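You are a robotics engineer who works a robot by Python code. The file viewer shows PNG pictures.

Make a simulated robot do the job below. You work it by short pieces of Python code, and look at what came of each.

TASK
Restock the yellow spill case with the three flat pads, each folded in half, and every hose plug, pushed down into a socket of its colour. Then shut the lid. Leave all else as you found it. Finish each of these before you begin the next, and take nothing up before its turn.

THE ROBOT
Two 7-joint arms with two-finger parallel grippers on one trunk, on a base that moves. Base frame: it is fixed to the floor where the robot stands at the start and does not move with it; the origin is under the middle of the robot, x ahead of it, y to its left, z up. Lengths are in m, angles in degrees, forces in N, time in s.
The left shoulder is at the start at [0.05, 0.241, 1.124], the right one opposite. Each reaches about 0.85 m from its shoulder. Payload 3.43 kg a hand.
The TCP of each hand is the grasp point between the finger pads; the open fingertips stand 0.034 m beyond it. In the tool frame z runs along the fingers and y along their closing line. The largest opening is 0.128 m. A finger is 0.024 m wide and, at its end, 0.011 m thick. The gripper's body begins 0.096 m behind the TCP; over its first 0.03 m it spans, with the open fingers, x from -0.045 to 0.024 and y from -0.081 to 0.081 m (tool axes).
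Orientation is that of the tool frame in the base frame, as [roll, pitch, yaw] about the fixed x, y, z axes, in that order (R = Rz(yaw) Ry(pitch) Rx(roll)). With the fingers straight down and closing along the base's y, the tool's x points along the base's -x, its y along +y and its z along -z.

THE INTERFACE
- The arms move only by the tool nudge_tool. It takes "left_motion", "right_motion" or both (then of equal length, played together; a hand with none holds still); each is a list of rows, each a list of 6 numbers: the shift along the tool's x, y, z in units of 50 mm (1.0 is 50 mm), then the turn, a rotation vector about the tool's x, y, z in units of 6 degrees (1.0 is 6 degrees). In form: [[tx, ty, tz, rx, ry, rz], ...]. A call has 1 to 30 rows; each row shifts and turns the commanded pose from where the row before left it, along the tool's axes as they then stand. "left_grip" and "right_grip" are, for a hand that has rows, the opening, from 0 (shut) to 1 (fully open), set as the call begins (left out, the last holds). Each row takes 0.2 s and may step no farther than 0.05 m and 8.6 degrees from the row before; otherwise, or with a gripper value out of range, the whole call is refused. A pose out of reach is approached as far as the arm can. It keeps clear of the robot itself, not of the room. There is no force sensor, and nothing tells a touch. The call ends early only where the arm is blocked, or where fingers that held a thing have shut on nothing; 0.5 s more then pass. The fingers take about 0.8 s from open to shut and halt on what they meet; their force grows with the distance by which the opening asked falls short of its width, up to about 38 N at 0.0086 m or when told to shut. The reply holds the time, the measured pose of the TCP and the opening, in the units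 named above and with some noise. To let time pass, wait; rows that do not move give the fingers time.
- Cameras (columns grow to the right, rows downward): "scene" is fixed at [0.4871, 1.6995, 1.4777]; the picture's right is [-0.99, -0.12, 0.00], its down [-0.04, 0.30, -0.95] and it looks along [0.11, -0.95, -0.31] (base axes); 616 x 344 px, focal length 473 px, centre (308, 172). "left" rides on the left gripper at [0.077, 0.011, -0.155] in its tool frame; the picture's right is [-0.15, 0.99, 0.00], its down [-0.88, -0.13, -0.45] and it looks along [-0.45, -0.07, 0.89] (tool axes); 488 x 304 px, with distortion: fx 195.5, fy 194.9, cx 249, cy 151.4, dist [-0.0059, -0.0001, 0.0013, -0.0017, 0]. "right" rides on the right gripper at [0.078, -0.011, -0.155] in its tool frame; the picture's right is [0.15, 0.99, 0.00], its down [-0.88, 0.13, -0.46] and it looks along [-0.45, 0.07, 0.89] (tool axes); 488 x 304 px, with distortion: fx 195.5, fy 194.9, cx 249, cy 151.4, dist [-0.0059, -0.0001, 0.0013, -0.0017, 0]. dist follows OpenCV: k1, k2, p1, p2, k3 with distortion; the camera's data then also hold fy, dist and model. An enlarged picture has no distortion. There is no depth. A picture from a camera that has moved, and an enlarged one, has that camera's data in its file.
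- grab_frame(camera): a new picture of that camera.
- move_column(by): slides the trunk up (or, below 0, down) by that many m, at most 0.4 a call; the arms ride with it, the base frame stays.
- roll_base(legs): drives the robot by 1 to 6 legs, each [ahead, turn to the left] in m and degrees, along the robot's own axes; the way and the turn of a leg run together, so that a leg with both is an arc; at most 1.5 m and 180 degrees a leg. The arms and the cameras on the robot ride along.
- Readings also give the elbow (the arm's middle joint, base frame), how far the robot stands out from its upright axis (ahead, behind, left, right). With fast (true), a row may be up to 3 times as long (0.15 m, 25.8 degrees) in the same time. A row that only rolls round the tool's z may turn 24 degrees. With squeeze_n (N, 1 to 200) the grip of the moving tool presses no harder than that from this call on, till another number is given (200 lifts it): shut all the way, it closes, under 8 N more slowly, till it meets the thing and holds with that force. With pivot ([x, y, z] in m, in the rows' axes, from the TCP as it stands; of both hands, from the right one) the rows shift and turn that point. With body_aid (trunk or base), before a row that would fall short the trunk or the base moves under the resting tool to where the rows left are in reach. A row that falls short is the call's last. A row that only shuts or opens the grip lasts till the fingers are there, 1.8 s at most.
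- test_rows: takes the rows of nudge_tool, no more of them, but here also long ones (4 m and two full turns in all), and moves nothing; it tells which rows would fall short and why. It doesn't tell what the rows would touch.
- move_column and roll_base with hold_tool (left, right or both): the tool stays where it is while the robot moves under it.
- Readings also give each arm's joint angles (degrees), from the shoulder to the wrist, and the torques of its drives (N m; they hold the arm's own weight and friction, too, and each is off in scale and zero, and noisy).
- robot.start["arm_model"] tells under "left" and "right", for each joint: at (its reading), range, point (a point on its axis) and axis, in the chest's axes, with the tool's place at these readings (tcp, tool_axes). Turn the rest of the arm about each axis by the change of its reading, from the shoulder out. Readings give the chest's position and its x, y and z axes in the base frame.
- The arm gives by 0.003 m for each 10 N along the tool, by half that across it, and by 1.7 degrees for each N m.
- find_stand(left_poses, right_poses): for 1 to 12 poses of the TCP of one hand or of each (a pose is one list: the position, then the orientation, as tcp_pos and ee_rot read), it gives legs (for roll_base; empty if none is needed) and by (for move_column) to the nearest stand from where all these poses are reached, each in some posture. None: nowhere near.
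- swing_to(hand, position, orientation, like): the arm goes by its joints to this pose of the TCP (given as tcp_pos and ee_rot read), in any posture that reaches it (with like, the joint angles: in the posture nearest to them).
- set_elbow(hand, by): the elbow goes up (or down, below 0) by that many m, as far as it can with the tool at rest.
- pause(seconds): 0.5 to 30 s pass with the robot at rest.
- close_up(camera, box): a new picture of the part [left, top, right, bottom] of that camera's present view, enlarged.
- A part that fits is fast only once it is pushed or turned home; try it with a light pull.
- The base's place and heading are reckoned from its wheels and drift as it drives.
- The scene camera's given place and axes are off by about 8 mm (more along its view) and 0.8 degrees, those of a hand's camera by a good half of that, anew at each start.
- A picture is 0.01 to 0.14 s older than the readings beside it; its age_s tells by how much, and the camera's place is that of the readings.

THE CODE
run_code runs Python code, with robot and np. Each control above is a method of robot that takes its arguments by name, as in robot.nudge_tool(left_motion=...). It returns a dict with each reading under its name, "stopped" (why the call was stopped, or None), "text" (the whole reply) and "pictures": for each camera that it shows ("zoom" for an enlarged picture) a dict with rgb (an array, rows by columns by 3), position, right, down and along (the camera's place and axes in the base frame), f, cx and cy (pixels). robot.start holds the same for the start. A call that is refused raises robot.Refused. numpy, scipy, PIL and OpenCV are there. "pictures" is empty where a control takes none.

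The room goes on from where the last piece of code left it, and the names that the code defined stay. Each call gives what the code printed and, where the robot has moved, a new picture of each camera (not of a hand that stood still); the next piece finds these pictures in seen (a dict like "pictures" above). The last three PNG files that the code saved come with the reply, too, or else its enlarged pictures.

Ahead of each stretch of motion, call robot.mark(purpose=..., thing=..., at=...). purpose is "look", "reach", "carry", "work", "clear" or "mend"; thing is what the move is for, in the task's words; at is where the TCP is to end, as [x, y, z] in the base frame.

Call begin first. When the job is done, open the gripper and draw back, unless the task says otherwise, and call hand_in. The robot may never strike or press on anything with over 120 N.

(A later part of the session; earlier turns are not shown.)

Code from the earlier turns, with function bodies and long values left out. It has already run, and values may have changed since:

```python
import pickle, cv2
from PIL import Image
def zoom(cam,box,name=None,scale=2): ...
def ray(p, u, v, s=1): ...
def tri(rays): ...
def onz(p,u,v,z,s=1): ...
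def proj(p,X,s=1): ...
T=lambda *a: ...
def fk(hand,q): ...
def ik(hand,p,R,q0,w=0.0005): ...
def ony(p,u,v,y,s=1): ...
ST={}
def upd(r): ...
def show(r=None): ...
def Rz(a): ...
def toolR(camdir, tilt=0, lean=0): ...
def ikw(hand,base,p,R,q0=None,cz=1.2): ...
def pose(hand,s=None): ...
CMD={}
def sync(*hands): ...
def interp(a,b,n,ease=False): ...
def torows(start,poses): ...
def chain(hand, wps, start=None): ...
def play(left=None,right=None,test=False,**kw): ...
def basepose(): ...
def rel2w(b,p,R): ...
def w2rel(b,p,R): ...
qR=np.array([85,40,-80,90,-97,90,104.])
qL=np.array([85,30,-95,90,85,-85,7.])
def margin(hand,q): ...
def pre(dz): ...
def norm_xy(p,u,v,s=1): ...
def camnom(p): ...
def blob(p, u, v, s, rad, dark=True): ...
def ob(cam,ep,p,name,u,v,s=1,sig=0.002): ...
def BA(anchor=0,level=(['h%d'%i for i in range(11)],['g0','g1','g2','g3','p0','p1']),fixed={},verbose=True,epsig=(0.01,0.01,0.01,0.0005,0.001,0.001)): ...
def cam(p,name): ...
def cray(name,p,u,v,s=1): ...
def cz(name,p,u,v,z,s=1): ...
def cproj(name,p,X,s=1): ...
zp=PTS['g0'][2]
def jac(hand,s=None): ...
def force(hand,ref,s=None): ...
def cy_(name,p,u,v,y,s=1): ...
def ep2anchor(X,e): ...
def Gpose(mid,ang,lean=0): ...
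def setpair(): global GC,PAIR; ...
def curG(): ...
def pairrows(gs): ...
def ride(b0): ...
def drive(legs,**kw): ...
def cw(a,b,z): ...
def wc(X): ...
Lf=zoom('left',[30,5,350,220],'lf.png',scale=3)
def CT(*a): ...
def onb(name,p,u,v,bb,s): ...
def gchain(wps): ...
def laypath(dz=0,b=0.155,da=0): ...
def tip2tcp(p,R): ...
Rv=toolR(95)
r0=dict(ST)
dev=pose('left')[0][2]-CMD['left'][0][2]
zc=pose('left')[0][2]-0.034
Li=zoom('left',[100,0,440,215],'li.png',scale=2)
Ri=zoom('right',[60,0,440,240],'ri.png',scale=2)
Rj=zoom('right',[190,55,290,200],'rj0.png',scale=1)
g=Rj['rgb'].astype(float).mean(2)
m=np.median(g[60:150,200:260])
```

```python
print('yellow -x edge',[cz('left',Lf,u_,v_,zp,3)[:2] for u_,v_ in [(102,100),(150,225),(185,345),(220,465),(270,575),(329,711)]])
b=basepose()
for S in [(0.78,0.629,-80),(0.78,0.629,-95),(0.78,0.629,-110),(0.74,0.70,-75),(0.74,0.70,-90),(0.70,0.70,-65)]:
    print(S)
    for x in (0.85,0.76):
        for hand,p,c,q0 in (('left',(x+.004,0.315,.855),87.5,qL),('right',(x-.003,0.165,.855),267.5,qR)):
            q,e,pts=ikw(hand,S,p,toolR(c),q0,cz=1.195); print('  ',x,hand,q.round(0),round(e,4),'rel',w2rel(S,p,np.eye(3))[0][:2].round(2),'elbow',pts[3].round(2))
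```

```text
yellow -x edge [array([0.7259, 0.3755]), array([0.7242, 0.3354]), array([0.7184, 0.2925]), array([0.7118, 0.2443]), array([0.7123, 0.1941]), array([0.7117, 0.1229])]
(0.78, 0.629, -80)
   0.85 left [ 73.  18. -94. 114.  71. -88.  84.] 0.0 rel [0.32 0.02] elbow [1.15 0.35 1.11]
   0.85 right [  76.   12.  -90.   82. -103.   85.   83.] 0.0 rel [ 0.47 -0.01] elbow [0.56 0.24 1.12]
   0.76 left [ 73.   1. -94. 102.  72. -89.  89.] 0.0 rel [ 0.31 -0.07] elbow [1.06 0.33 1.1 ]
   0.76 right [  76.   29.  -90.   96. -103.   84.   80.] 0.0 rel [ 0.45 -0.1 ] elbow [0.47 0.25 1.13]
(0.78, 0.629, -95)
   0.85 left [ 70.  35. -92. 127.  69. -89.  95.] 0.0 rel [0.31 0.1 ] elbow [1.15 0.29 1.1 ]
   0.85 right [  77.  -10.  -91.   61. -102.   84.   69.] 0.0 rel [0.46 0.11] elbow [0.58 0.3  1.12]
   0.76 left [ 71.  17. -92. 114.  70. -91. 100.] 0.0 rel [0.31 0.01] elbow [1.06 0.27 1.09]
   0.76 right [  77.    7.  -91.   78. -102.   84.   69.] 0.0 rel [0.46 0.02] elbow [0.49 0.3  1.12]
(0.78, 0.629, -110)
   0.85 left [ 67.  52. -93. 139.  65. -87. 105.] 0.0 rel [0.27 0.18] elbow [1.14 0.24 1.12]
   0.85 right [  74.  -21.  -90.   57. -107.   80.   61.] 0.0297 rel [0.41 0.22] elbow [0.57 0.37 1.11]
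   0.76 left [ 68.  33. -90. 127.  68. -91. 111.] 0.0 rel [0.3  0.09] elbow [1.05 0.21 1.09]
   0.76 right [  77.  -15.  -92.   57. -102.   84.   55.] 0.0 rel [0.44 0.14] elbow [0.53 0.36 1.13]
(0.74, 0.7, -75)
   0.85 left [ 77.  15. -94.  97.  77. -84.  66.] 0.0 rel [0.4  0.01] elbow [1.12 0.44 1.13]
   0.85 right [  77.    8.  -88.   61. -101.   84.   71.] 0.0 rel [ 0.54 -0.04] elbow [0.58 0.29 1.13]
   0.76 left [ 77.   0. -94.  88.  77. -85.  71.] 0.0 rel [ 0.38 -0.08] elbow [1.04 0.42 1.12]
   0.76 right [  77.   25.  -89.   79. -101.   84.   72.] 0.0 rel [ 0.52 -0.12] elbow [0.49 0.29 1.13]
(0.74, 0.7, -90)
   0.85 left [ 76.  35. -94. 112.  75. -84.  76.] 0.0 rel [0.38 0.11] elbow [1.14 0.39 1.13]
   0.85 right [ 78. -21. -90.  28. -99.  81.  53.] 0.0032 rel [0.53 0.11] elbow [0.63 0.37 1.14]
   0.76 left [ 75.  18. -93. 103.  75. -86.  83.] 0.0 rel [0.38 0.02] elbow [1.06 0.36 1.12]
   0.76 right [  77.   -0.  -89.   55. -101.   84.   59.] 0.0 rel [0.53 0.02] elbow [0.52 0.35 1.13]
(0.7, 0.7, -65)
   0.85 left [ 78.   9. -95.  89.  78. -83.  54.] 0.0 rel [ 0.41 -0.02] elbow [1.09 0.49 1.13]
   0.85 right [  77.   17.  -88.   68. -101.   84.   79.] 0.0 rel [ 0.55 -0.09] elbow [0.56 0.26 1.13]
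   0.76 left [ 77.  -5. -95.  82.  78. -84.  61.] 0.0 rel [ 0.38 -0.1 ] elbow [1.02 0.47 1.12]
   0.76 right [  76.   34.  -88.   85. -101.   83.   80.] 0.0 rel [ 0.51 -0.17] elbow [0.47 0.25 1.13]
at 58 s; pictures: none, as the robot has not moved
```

```python
def arc(b,d,t):
    h=np.radians(b[2]); a=np.radians(t)
    if abs(a)<1e-6: return np.array([b[0]+d*np.cos(h),b[1]+d*np.sin(h),b[2]])
    R=d/a; return np.array([b[0]+R*(np.sin(h+a)-np.sin(h)),b[1]-R*(np.cos(h+a)-np.cos(h)),b[2]+t])
b=basepose(); S=arc(b,-0.085,-15); print(S)
YL=np.array([0.851,0.330]); YR=np.array([0.842,0.160]); ya=87
tl=rel2w(b,*w2rel(S,(*YL,0.96),toolR(ya))); tr=rel2w(b,*w2rel(S,(*YR,0.96),toolR(ya+180)))
print(tl[0],tr[0])
robot.mark(purpose='reach',thing='yellow pad',at=[0.851,0.33,0.855])
up=CMD['left'][0]+[0,0,0.06]
r=play(chain('left',[(up,None,3),(tl[0],tl[1],4)]),chain('right',[(tr[0],tr[1],7,1)]),left_grip=0.43,right_grip=0.43)
r=drive([[-0.085,-15]])
print(ST['left_elbow'],ST['right_elbow'])
Lj=zoom('left',[60,0,440,240],'lj.png',scale=3)
Rj=zoom('right',[60,0,440,240],'rj.png',scale=3)
```

```text
[  0.7493   0.7077 -76.2   ]
[0.9761 0.2902 0.96  ] [1.0114 0.1237 0.96  ]
left at [0.9762 0.2907 0.9604] err mm [0.1 0.5 0.4] deg [0.2 0.1 0.1] w 0.0552 q [90.7, 16.5, -90.2, 102.8, 90.8, -89.8, 69.5]
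right at [1.0109 0.1245 0.96  ] err mm [-0.5  0.8  0. ] deg [ 0.1  0.1 -0.2] w 0.0551 q [88.9, 8.4, -87.5, 62.0, -92.0, 91.7, 70.5]
["left joints allow a turn about the tool's z of: [240.0, -100.0]", "right joints allow a turn about the tool's z of: [100.0, -240.0]"]
base [  0.7464   0.7082 -76.2   ] stopped None {'left': array([ 0.0031, -0.0001,  0.0001]), 'right': array([0.0029, 0.0006, 0.0004])} []
[1.132, 0.439, 1.197] [0.573, 0.295, 1.188]
at 61 s; pictures: scene, right, left, lj.png, rj.png
```

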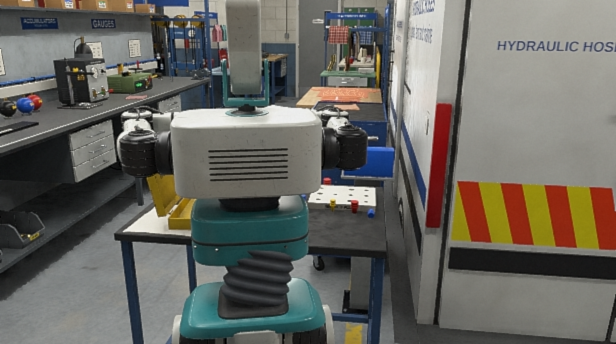

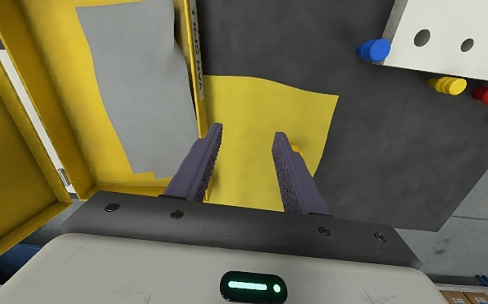

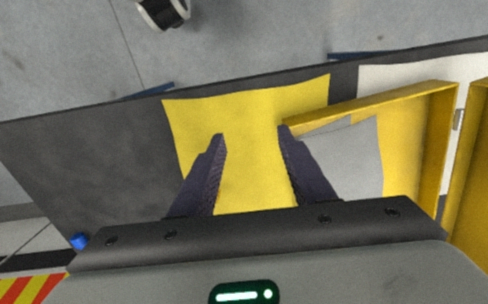

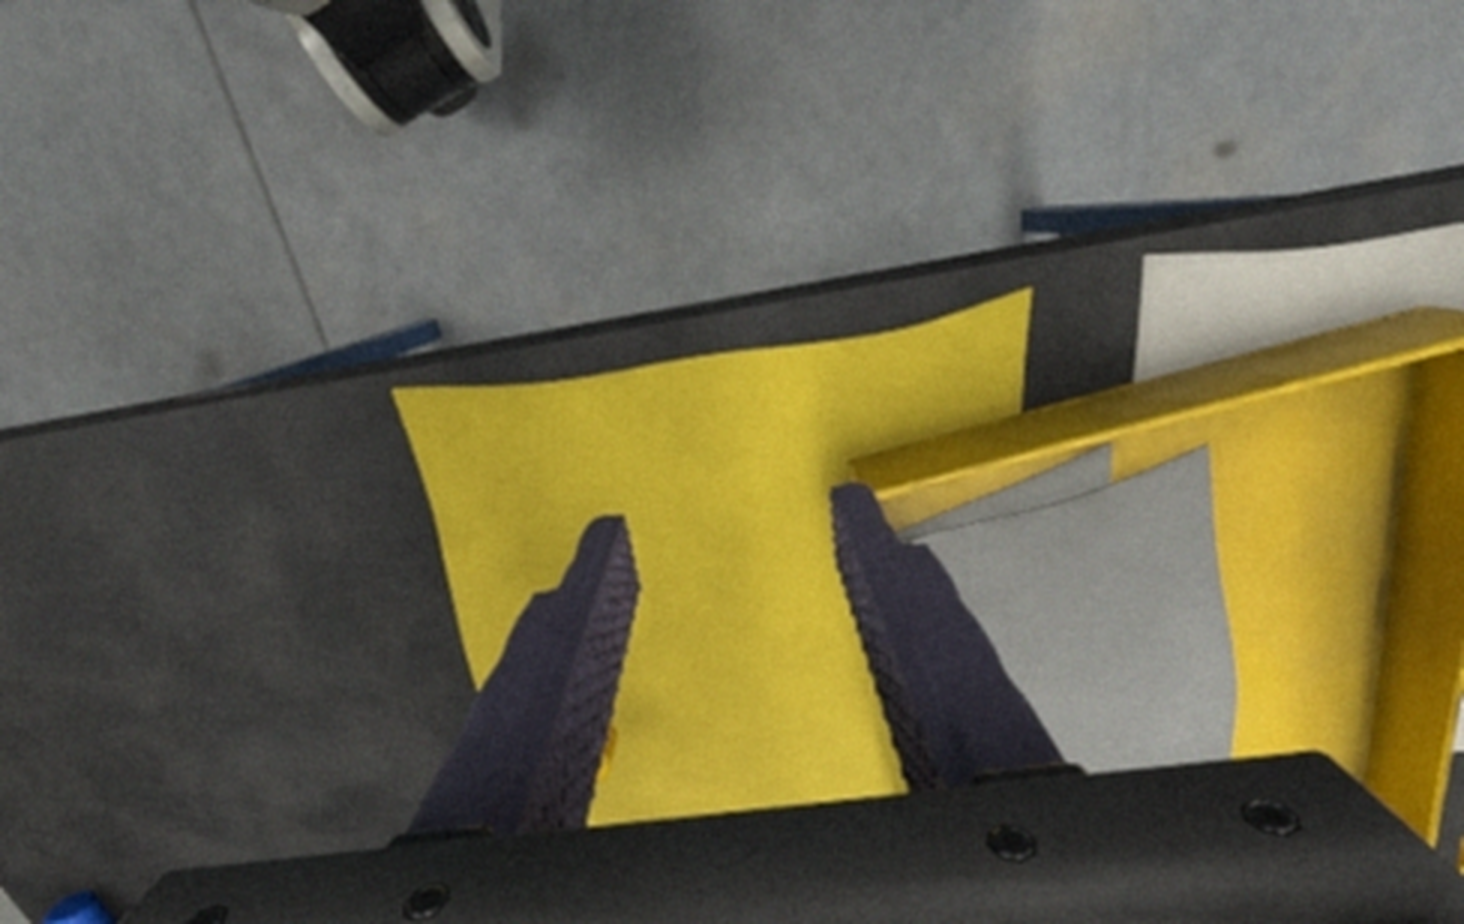

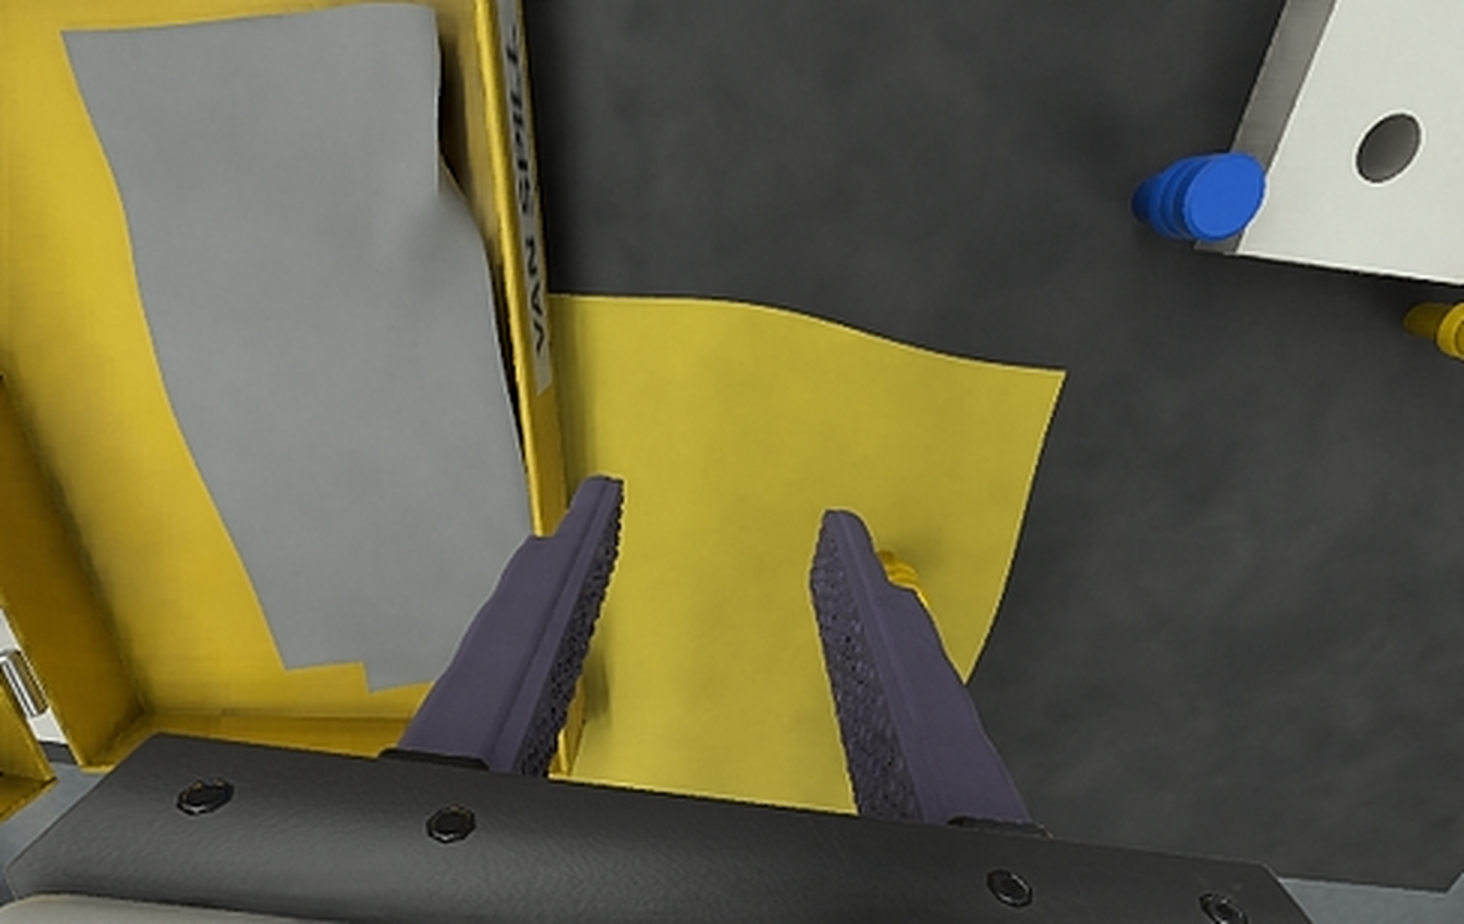

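```python
print('p1',cz('left',Lj,392,387,zp,3),'p2',cz('left',Lj,1032,288,zp,3),'p0',cz('right',Rj,1066,371,zp,3),'white',cz('left',Lj,1144,254,zp,3))
print('case bottom corner',cz('left',Lj,850,463,0.8215,3),'wall bottom',cz('right',Rj,550,292,0.8215,3),cz('right',Rj,567,480,0.8215,3))
print('edge',cz('left',Lj,440,540,zp,3),cz('right',Rj,1030,490,zp,3))
print('grey near corners',wc(cz('left',Lj,1208,444,0.8265,3)),wc(cz('left',Lj,1111,443,0.8265,3)))
```

```text
p1 [0.7239 0.3767 0.8207] p2 [0.9723 0.3653 0.8207] p0 [0.7092 0.1236 0.8207] white [1.0125 0.3692 0.8207]
case bottom corner [0.8979 0.3115 0.8215] wall bottom [0.9114 0.1138 0.8215] [0.9051 0.1878 0.8215]
edge [0.719  0.3108 0.8207] [0.7093 0.1733 0.8207]
grey near corners [0.1363 0.0303 0.8265] [0.0992 0.0192 0.8265]
at 61 s; pictures: none, as the robot has not moved
```

```python
YL=np.array([0.849,0.330]); YR=np.array([0.840,0.160])
r0=dict(ST)
r=play(chain('left',[((*YL,0.868),toolR(ya),5,1),((*YL,0.8515),None,3,1)]),chain('right',[((*YR,0.868),toolR(ya+180),5,1),((*YR,0.8515),None,3,1)]))
print(ST['left_elbow'],[force(h,r0).round(1) for h in CMD])
Lk0=zoom('left',[60,0,440,240]); Rk0=zoom('right',[60,0,440,240])
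if all(0.002<pose(h)[0][2]-CMD[h][0][2]<0.007 for h in CMD):
    robot.mark(purpose='work',thing='yellow pad (draw it out from under the case)',at=[0.764,0.33,0.855])
    d=np.array([-0.03,0,0])
    r=play(chain('left',[(CMD['left'][0]+d,None,6,1)]),chain('right',[(CMD['right'][0]+d,None,6,1)]))
    print([force(h,r0).round(1) for h in CMD])
Lk=zoom('left',[60,0,440,240],'lk.png',scale=3)
Rk=zoom('right',[60,0,440,240],'rk.png',scale=3)
```

```text
left at [0.8489 0.3303 0.8554] err mm [-0.1  0.3  3.9] deg [ 0.1 -0.   0.1] w 0.0551 q [80.8, 15.0, -98.5, 99.0, 79.6, -80.9, 68.8]
right at [0.8397 0.1597 0.8552] err mm [-0.3 -0.3  3.7] deg [-0.1 -0.1 -0.3] w 0.0551 q [79.4, 7.0, -91.9, 57.7, -97.3, 81.7, 68.4]
["left joints allow a turn about the tool's z of: [240.0, -120.0]", "right joints allow a turn about the tool's z of: [100.0, -240.0]"]
[1.123, 0.44, 1.1431] [array([ 1.7, -0.9,  6.7]), array([-1.8,  0. ,  7. ])]
left at [0.8226 0.3294 0.8554] err mm [ 3.6 -0.6  3.9] deg [-0.  -0.3  0. ] w 0.0545 q [80.3, 10.3, -98.0, 96.3, 79.3, -81.8, 70.8]
right at [0.8133 0.1609 0.8553] err mm [3.3 0.9 3.8] deg [-0.1 -0.3 -0.2] w 0.0546 q [79.4, 12.9, -92.0, 64.7, -97.4, 81.4, 69.5]
["left joints allow a turn about the tool's z of: [240.0, -100.0]", "right joints allow a turn about the tool's z of: [100.0, -240.0]"]
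[array([ 8.9, -0.3,  9.8]), array([3.5, 0.3, 6.6])]
at 65 s; pictures: scene, right, left, lk.png, rk.png
```

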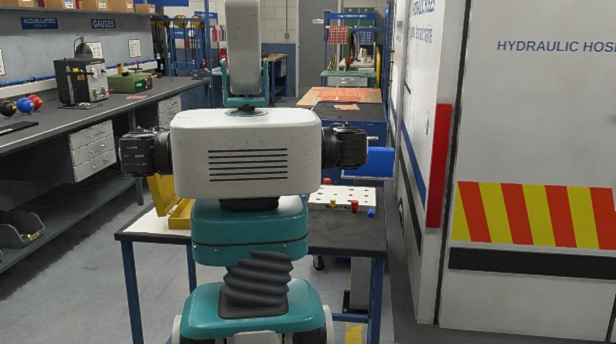

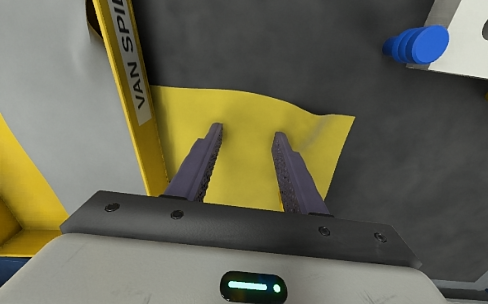

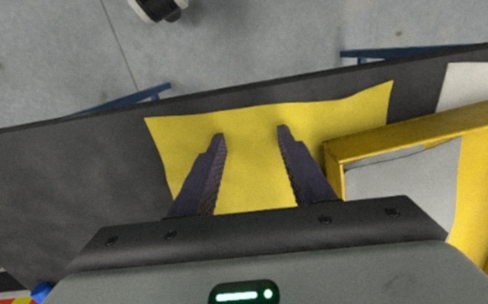

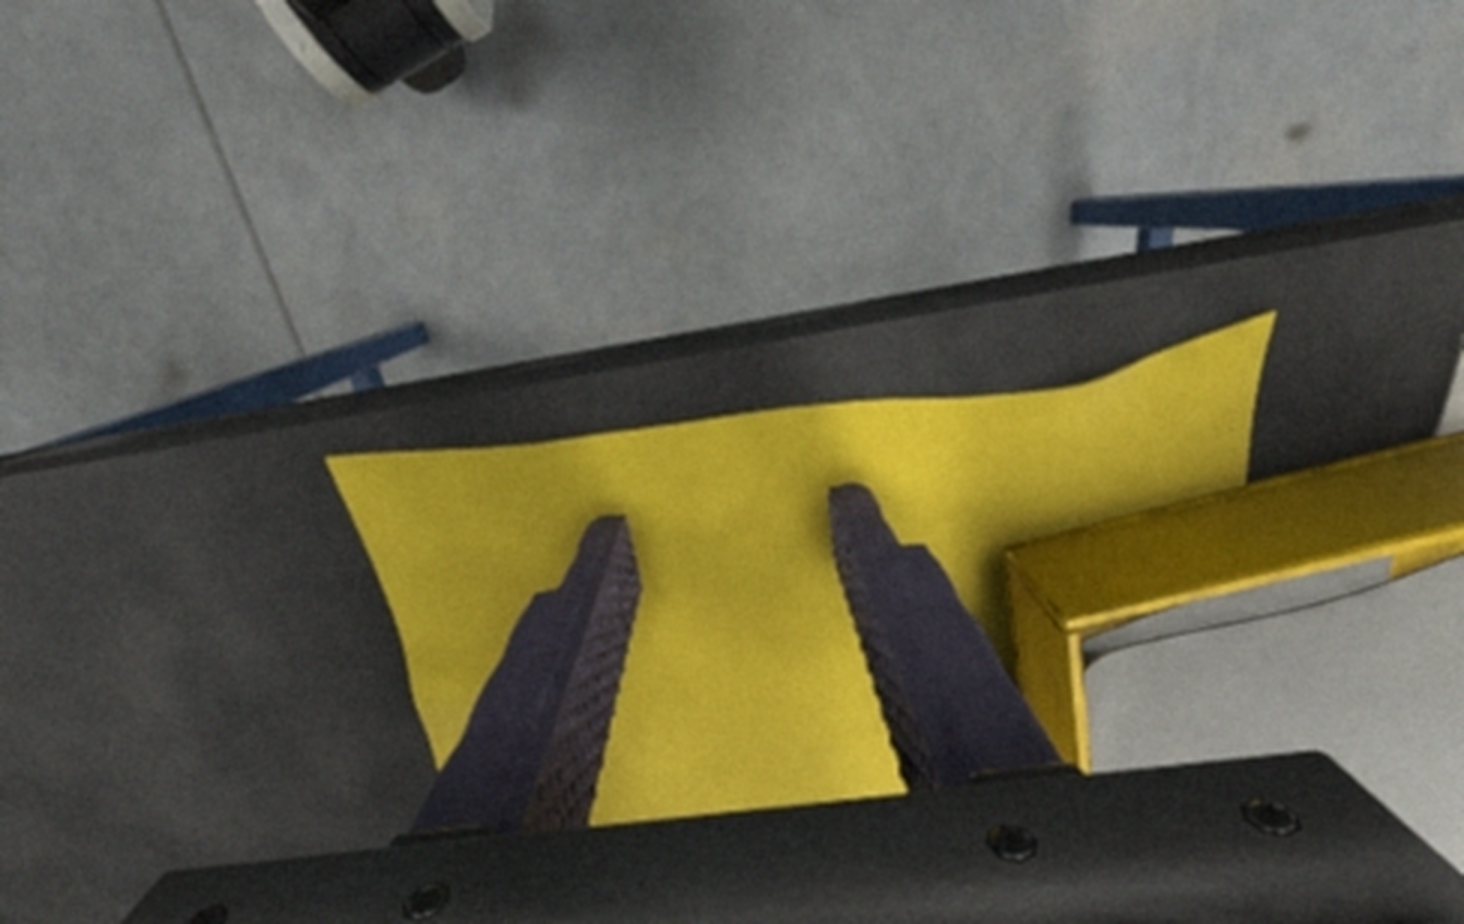

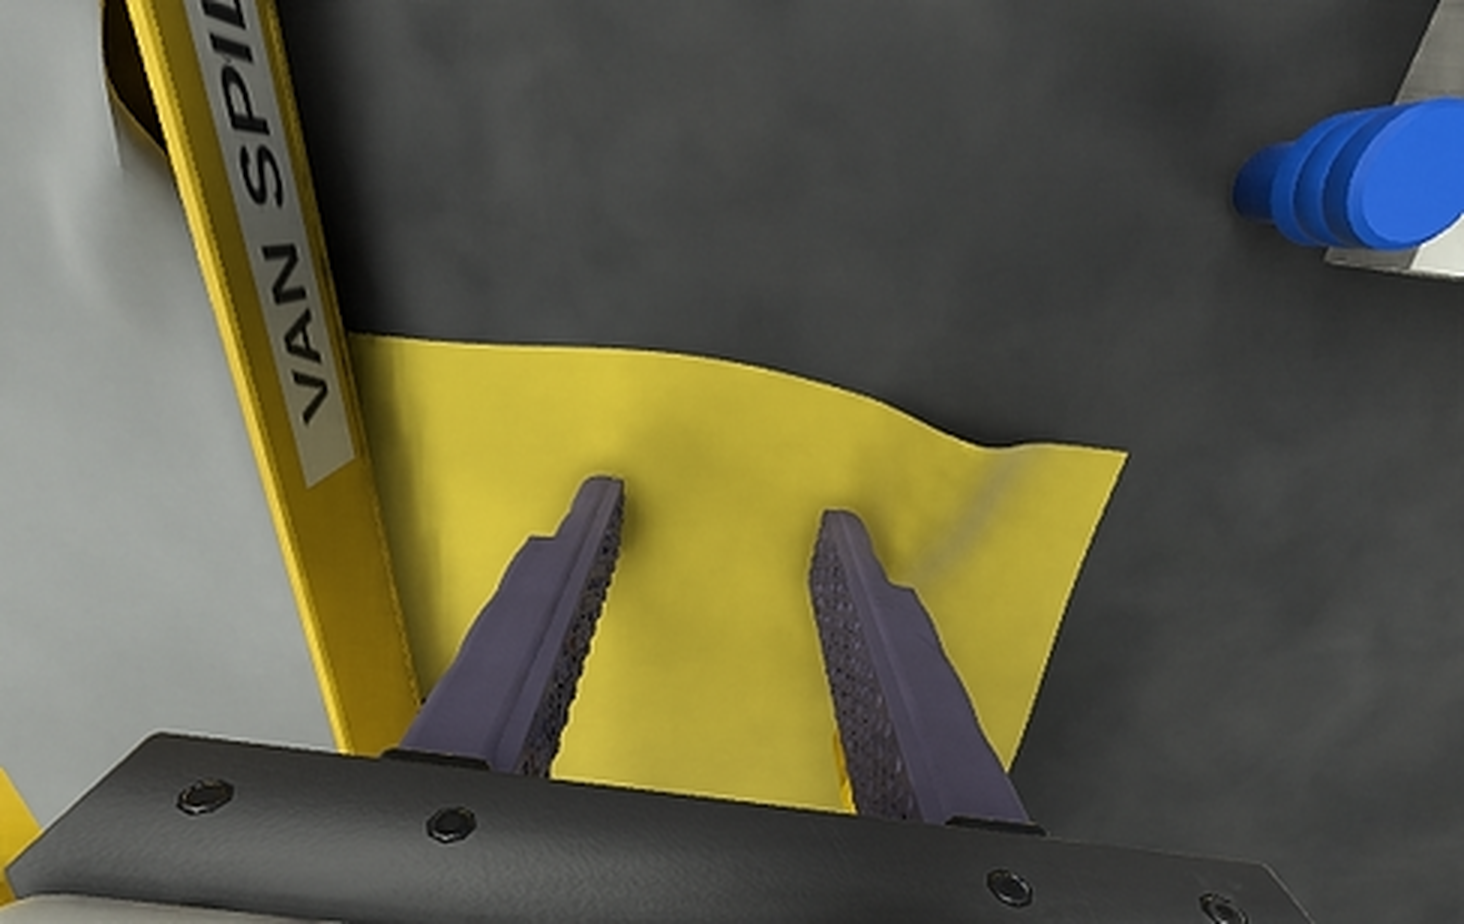

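```python
print('p1',cz('left',Lk,326,456,zp,3),'p2',cz('left',Lk,1276,311,zp,3),'p0',cz('right',Rk,1128,453,zp,3))
print('case bottom corner',cz('left',Lk,1005,551,0.8215,3),'top',cz('left',Lk,1067,627,0.8645,3),'wall bottom',cz('right',Rk,349,333,0.8215,3),cz('right',Rk,400,600,0.8215,3))
print('plug top px',cproj('right',Rk,[0.74,0.211,0.865],3),cproj('left',Lk,[0.74,0.211,0.865],3),cproj('right',Rk,[0.765,0.211,0.865],3))
```

```text
p1 [0.7216 0.3736 0.8207] p2 [0.9649 0.3628 0.8207] p0 [0.7062 0.1267 0.8207]
case bottom corner [0.898  0.311  0.8215] top [0.8976 0.3111 0.8645] wall bottom [0.9108 0.1158 0.8215] [0.9057 0.1918 0.8215]
plug top px [973.3319 797.7874] [539.7926 992.418 ] [879.9962 790.0095]
at 65 s; pictures: none, as the robot has not moved
```

```python
robot.mark(purpose='work',thing='yellow pad (pinch to draw it out)',at=[0.836,0.33,0.855])
d=np.array([0.018,0,0])
r=play(chain('left',[(CMD['left'][0]+d,None,6),(CMD['left'][0]+d,None,3)]),chain('right',[(CMD['right'][0]+d,None,6),(CMD['right'][0]+d,None,3)]),left_grip=0,right_grip=0,squeeze_n=7)
Lk=zoom('left',[60,0,440,240],'lk.png',scale=3)
Rk=zoom('right',[60,0,440,240],'rk.png',scale=3)
```

```text
left at [0.8364 0.33   0.8554] err mm [-0.6  0.   3.9] deg [-0.  -0.1 -0.3] w 0.0289 q [80.3, 13.0, -97.9, 98.0, 79.2, -81.5, 69.4]
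right at [0.828  0.1601 0.8553] err mm [0.  0.1 3.8] deg [-0.2  0.  -0.2] w 0.0226 q [79.4, 9.5, -92.0, 60.9, -97.5, 81.7, 69.1]
["left joints allow a turn about the tool's z of: [240.0, -120.0]", "right joints allow a turn about the tool's z of: [100.0, -240.0]"]
at 69 s; pictures: scene, right, left, lk.png, rk.png
```

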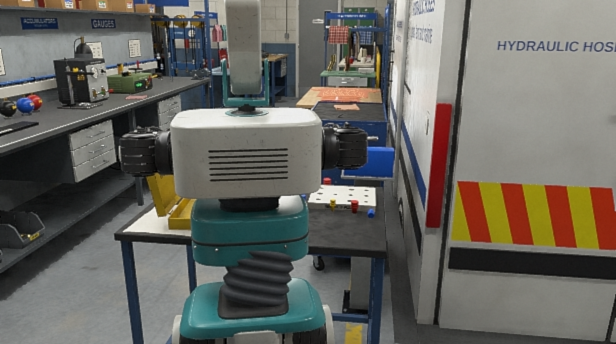

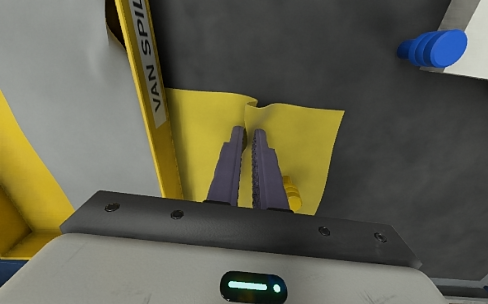

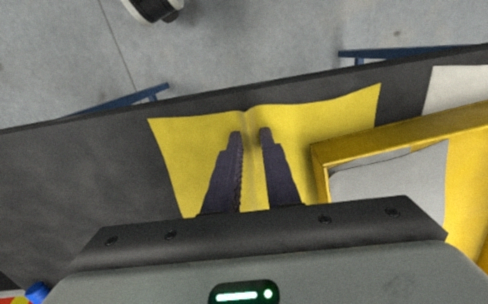

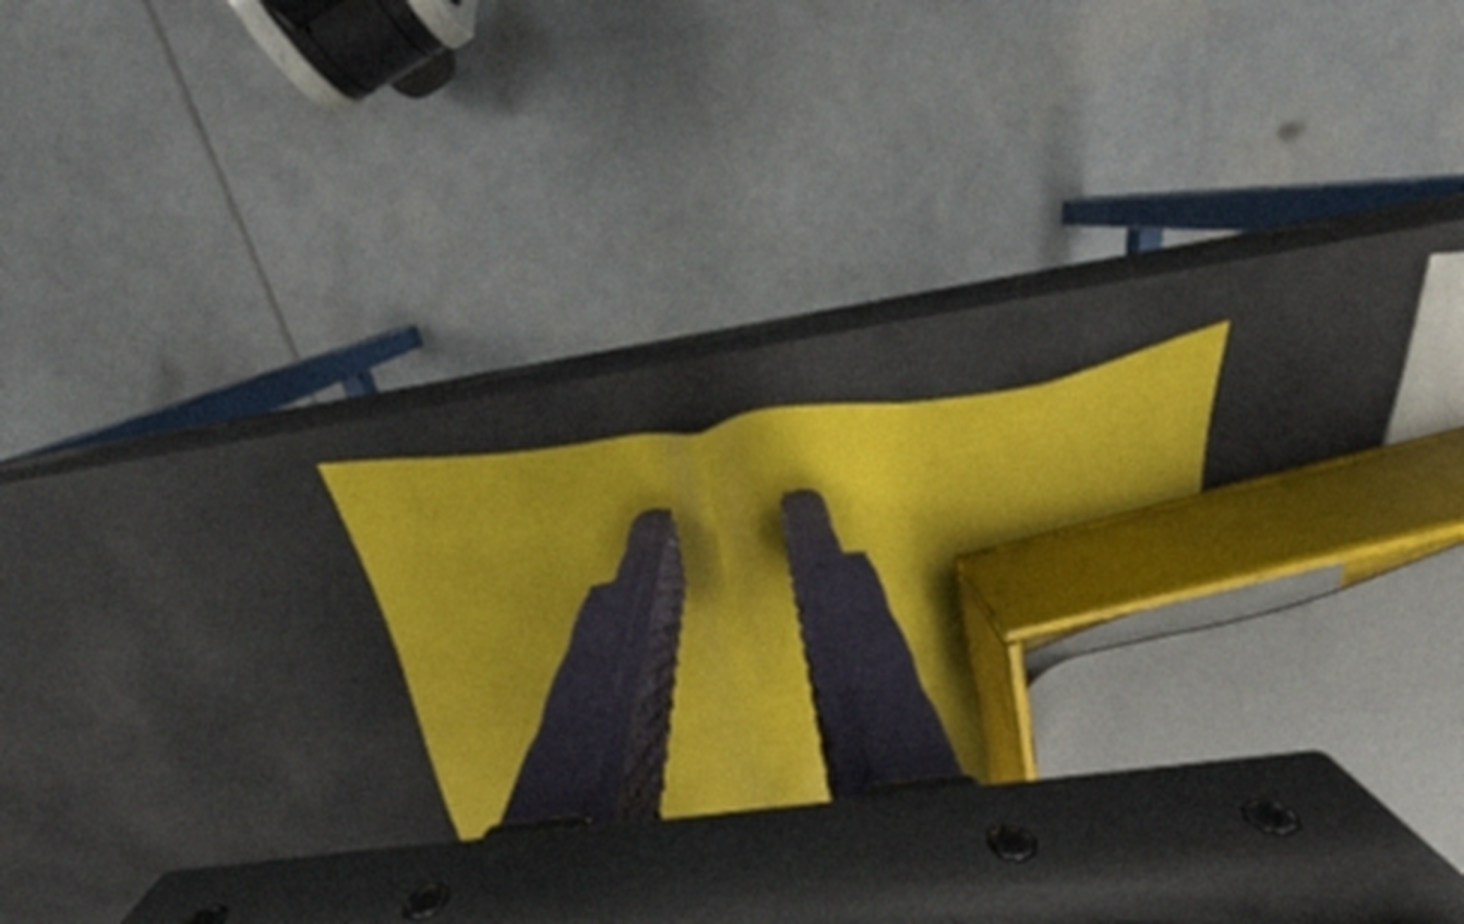

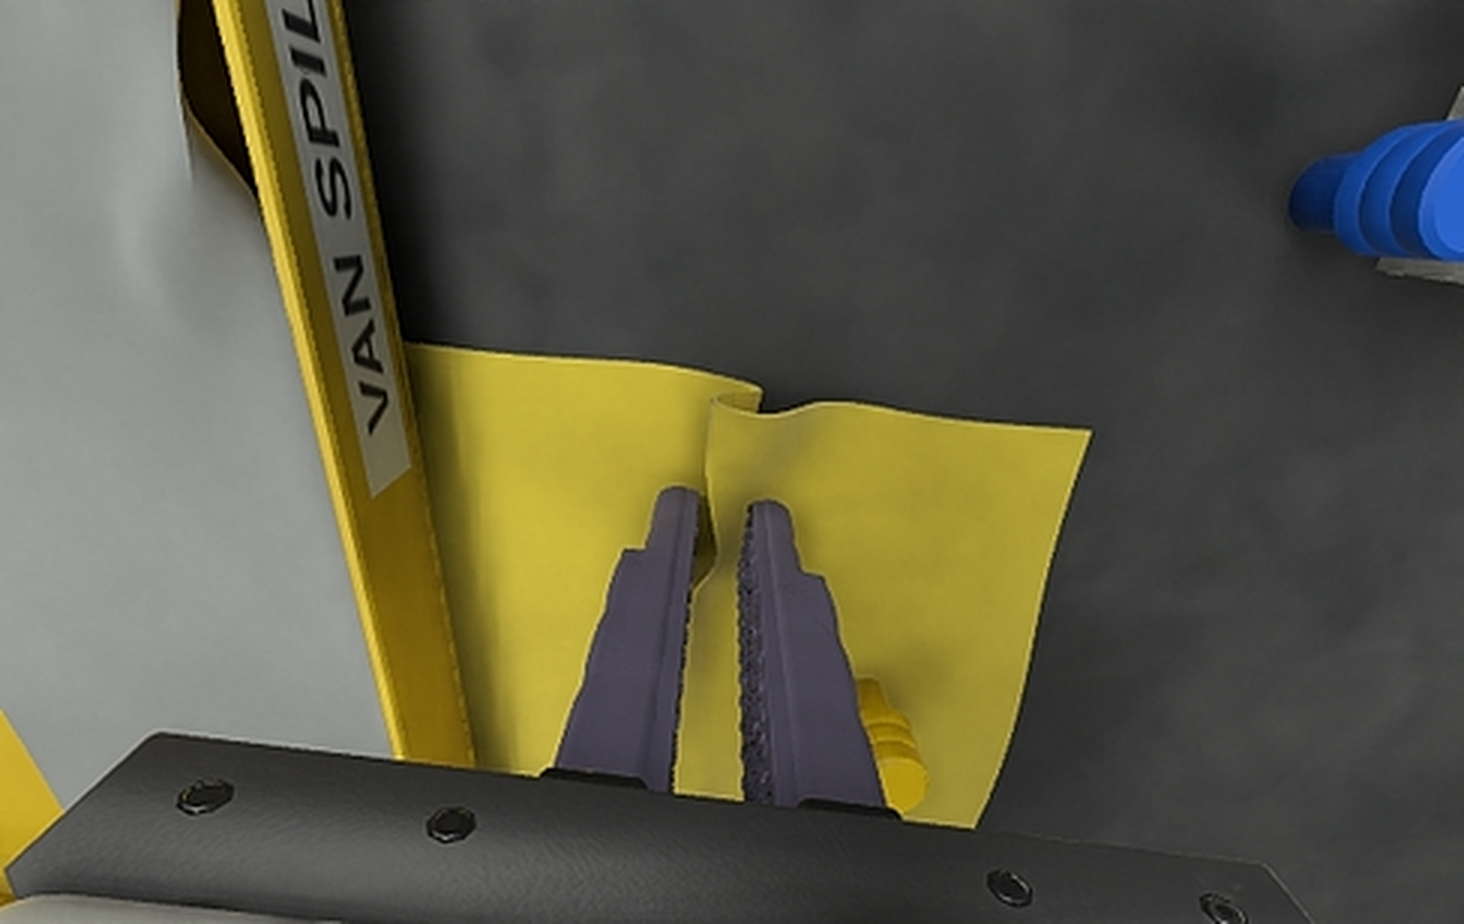

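```python
r=play(chain('left',[(CMD['left'][0]+[0.008,0,0],None,2),(CMD['left'][0]+[0.008,0,0],None,2)]),chain('right',[(CMD['right'][0]+[0.004,0,0],None,2),(CMD['right'][0]+[0.004,0,0],None,2)]),left_grip=0,right_grip=0,squeeze_n=200)
Lk0=zoom('left',[60,0,440,240],'lk0.png',scale=2)
if min(ST['left_width'],ST['right_width'])>0.001:
    robot.mark(purpose='work',thing='yellow pad (draw it out from under the case)',at=[0.75,0.33,0.859])
    d=np.array([-0.03,0,0.0065])
    r=play(chain('left',[(CMD['left'][0]+[0,0,0.0065],None,1),(CMD['left'][0]+d,None,6,1)]),chain('right',[(CMD['right'][0]+[0,0,0.0065],None,1),(CMD['right'][0]+d,None,6,1)]))
    print([force(h,r0).round(1) for h in CMD])
Lk=zoom('left',[60,0,440,240],'lk.png',scale=3)
Rk=zoom('right',[60,0,440,240],'rk.png',scale=3)
```

```text
left at [0.8409 0.3295 0.8555] err mm [-4.1 -0.5  4. ] deg [-0.3  0.4 -0. ] w 0.0026 q [80.1, 14.3, -97.7, 98.9, 78.9, -81.0, 69.2]
right at [0.8299 0.1605 0.8553] err mm [-2.1  0.5  3.8] deg [-0.1  0.2 -0. ] w 0.0022 q [79.5, 8.8, -92.0, 60.1, -97.4, 81.9, 68.8]
["left joints allow a turn about the tool's z of: [240.0, -120.0]", "right joints allow a turn about the tool's z of: [100.0, -240.0]"]
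left at [0.8185 0.3289 0.8574] err mm [ 3.5 -1.1 -0.6] deg [-0.2 -0.7  0.3] w 0.0028 q [80.8, 9.3, -98.2, 96.1, 79.4, -82.1, 71.8]
right at [0.8036 0.1613 0.8585] err mm [1.6 1.3 0.5] deg [ 0.2 -0.3  0.2] w 0.0022 q [79.7, 14.8, -91.8, 66.9, -97.2, 81.9, 69.4]
["left joints allow a turn about the tool's z of: [240.0, -100.0]", "right joints allow a turn about the tool's z of: [100.0, -240.0]"]
[array([ 6.2, -3.9, -0.4]), array([1.1, 3. , 2.3])]
at 73 s; pictures: scene, right, left, lk0.png, lk.png, rk.png
```

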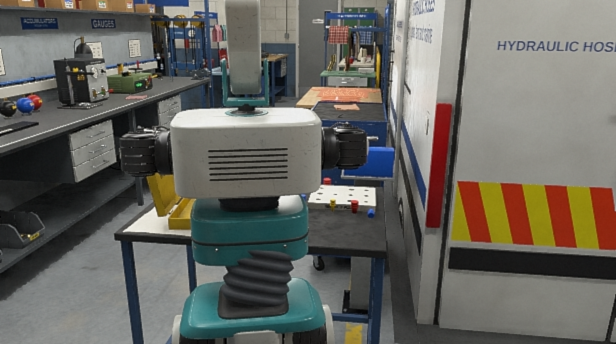

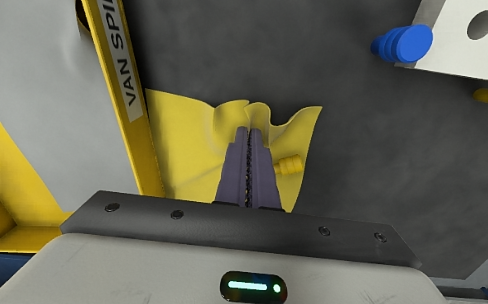

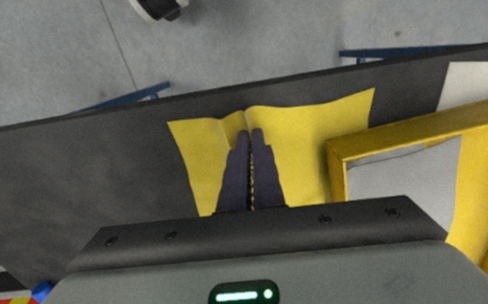

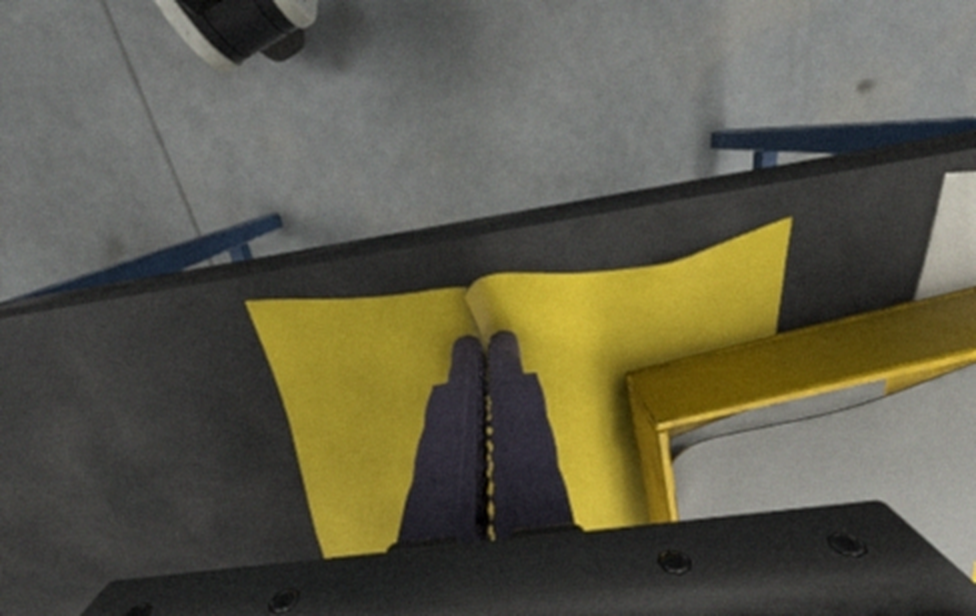

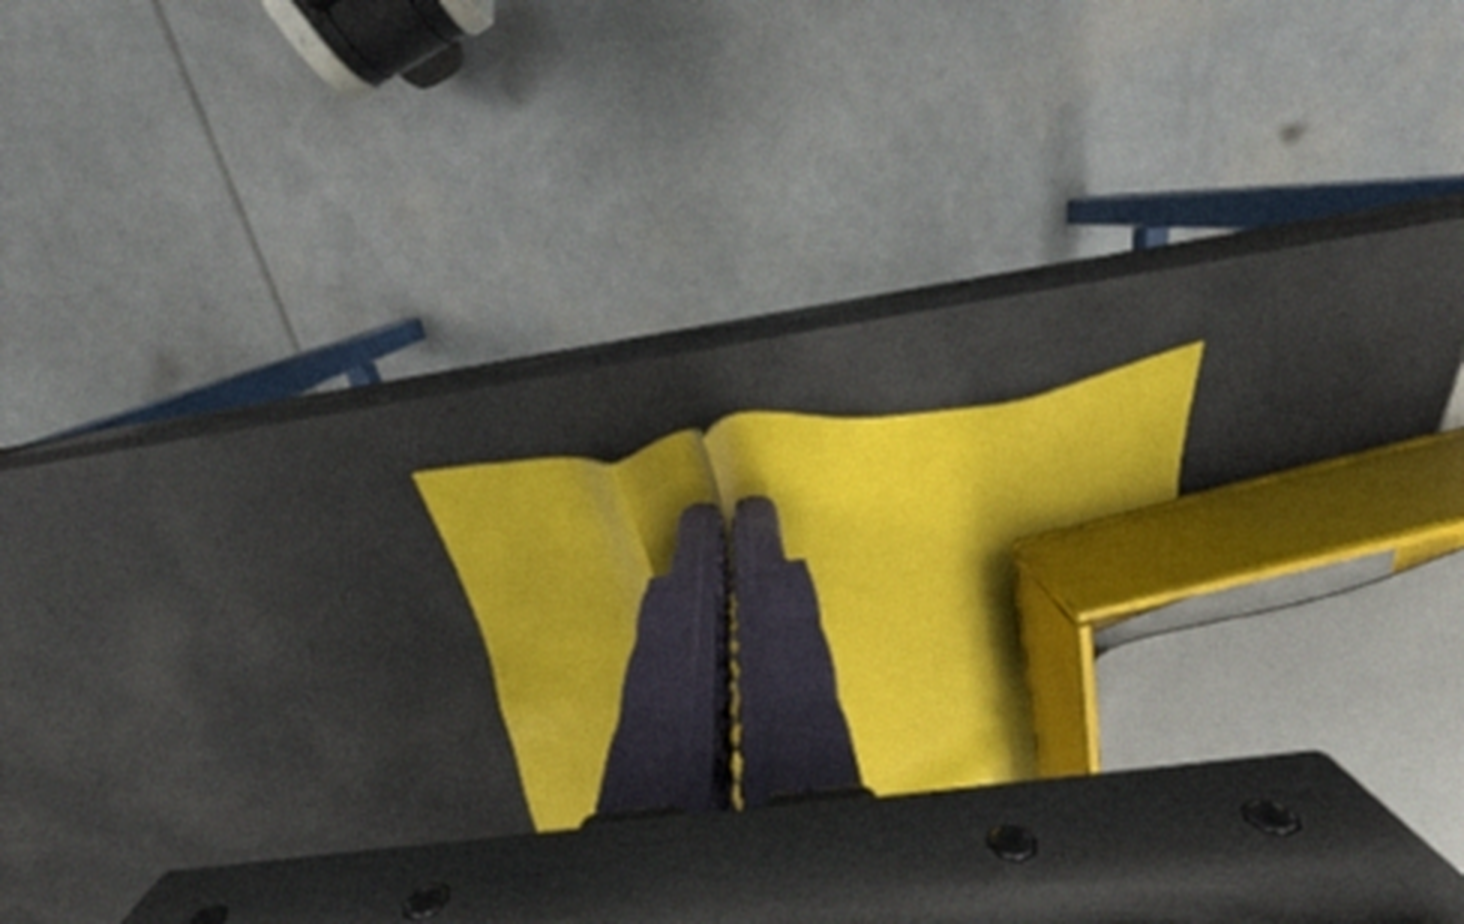

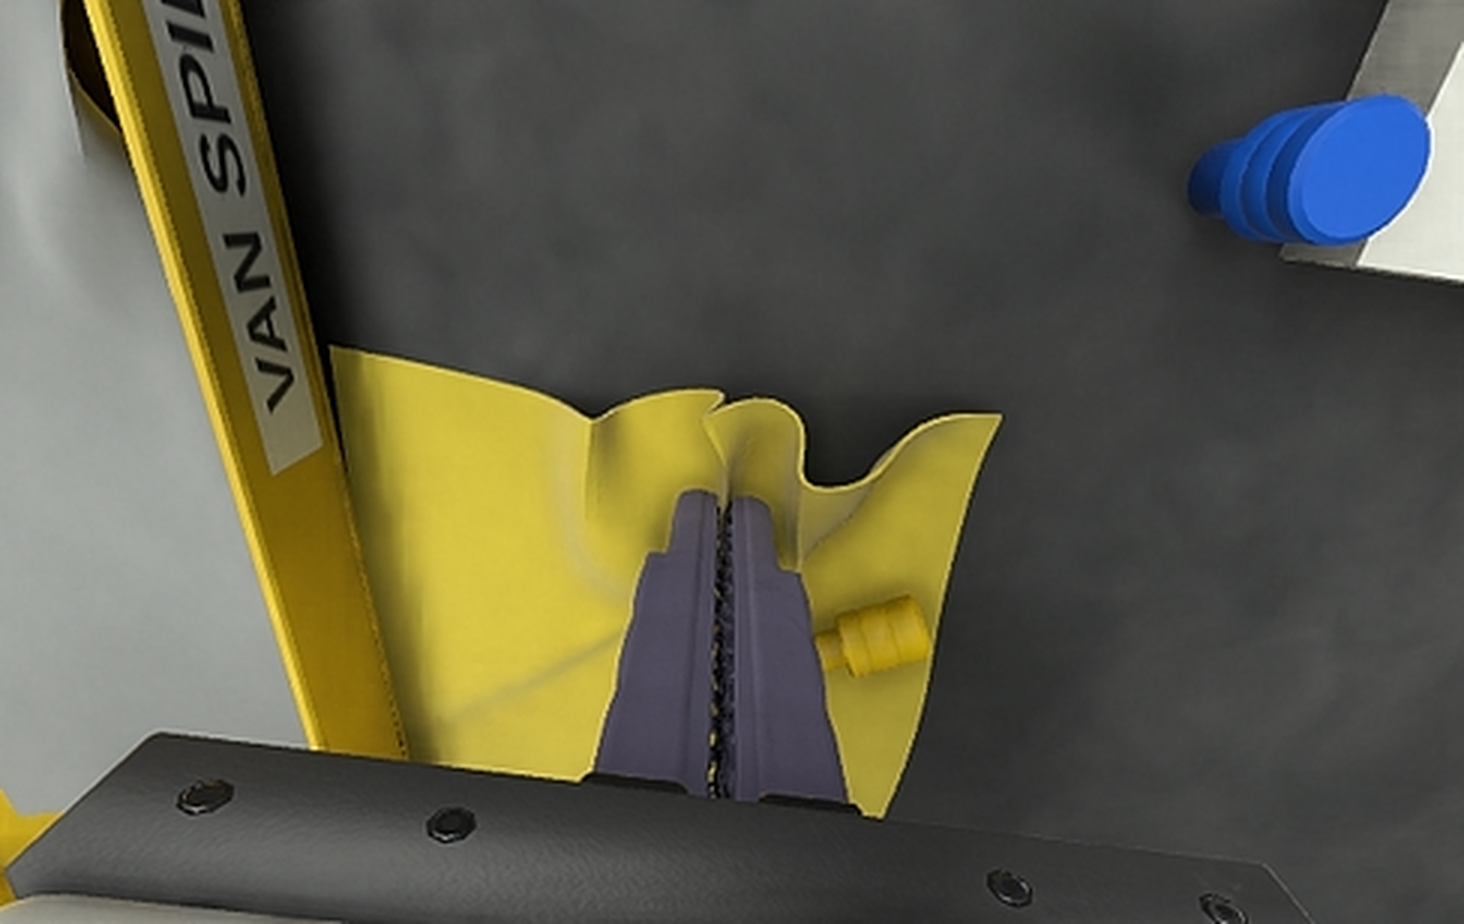

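```python
print('at pinch: p1',cz('left',Lk0,246,301,zp,2),'p2',cz('left',Lk0,792,217,zp,2),'edge',cz('left',Lk0,290,420,zp,2),cz('left',Lk0,780,320,zp,2))
print('p1',cz('left',Lk,413,473,zp,3),'p2',cz('left',Lk,1204,341,zp,3),'p0',cz('right',Rk,1001,415,zp,3),'p3',cz('right',Rk,330,346,zp,3))
print('case bottom corner',cz('left',Lk,1015,541,0.8215,3),'top',cz('left',Lk,1081,619,0.8645,3),'wall bottom',cz('right',Rk,328,346,0.8215,3),cz('right',Rk,400,700,0.8215,3))
print('plug',cz('right',Rk,922,625,0.83,3),cz('right',Rk,820,655,0.83,3))
```

```text
at pinch: p1 [0.7507 0.3725 0.8207] p2 [0.9612 0.3639 0.8207] edge [0.7478 0.3169 0.8207] [0.9598 0.3239 0.8207]
p1 [0.7379 0.3634 0.8207] p2 [0.946  0.3581 0.8207] p0 [0.7319 0.121  0.8207] p3 [0.9085 0.1216 0.8207]
case bottom corner [0.8979 0.312  0.8215] top [0.8977 0.3108 0.8645] wall bottom [0.9086 0.1215 0.8215] [0.901  0.2328 0.8215]
plug [0.7416 0.1817 0.83  ] [0.7695 0.1953 0.83  ]
at 73 s; pictures: none, as the robot has not moved
```

```python
robot.mark(purpose='work',thing='yellow pad (draw out and fold)',at=[0.775,0.33,0.94])
def two(wl):
    return chain('left',[((x+0.0045,0.330,z),None,n) for x,z,n in wl]),chain('right',[((x-0.0045,0.160,z),None,n) for x,z,n in wl])
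r=play(*two([(0.798,0.878,4),(0.782,0.905,5),(0.772,0.935,5)]))
print([force(h,r0).round(1) for h in CMD])
Lk=zoom('left',[60,0,440,240],'lk.png',scale=2)
Rk=zoom('right',[60,0,440,240],'rk.png',scale=2)
```

```text
left at [0.7793 0.3287 0.9324] err mm [ 2.8 -1.3 -2.6] deg [-0.1 -0.7  0.3] w 0.0028 q [86.6, 3.3, -91.0, 94.3, 86.2, -89.7, 74.6]
right at [0.7676 0.16   0.9347] err mm [ 0.1  0.  -0.3] deg [-0.  -0.1  0.1] w 0.0022 q [86.4, 22.5, -88.5, 76.4, -93.2, 89.2, 70.5]
["left joints allow a turn about the tool's z of: [240.0, -100.0]", "right joints allow a turn about the tool's z of: [100.0, -240.0]"]
[array([ 5.9, -3.4, -5.3]), array([-0.6,  1.4,  0.8])]
at 77 s; pictures: scene, right, left, lk.png, rk.png
```

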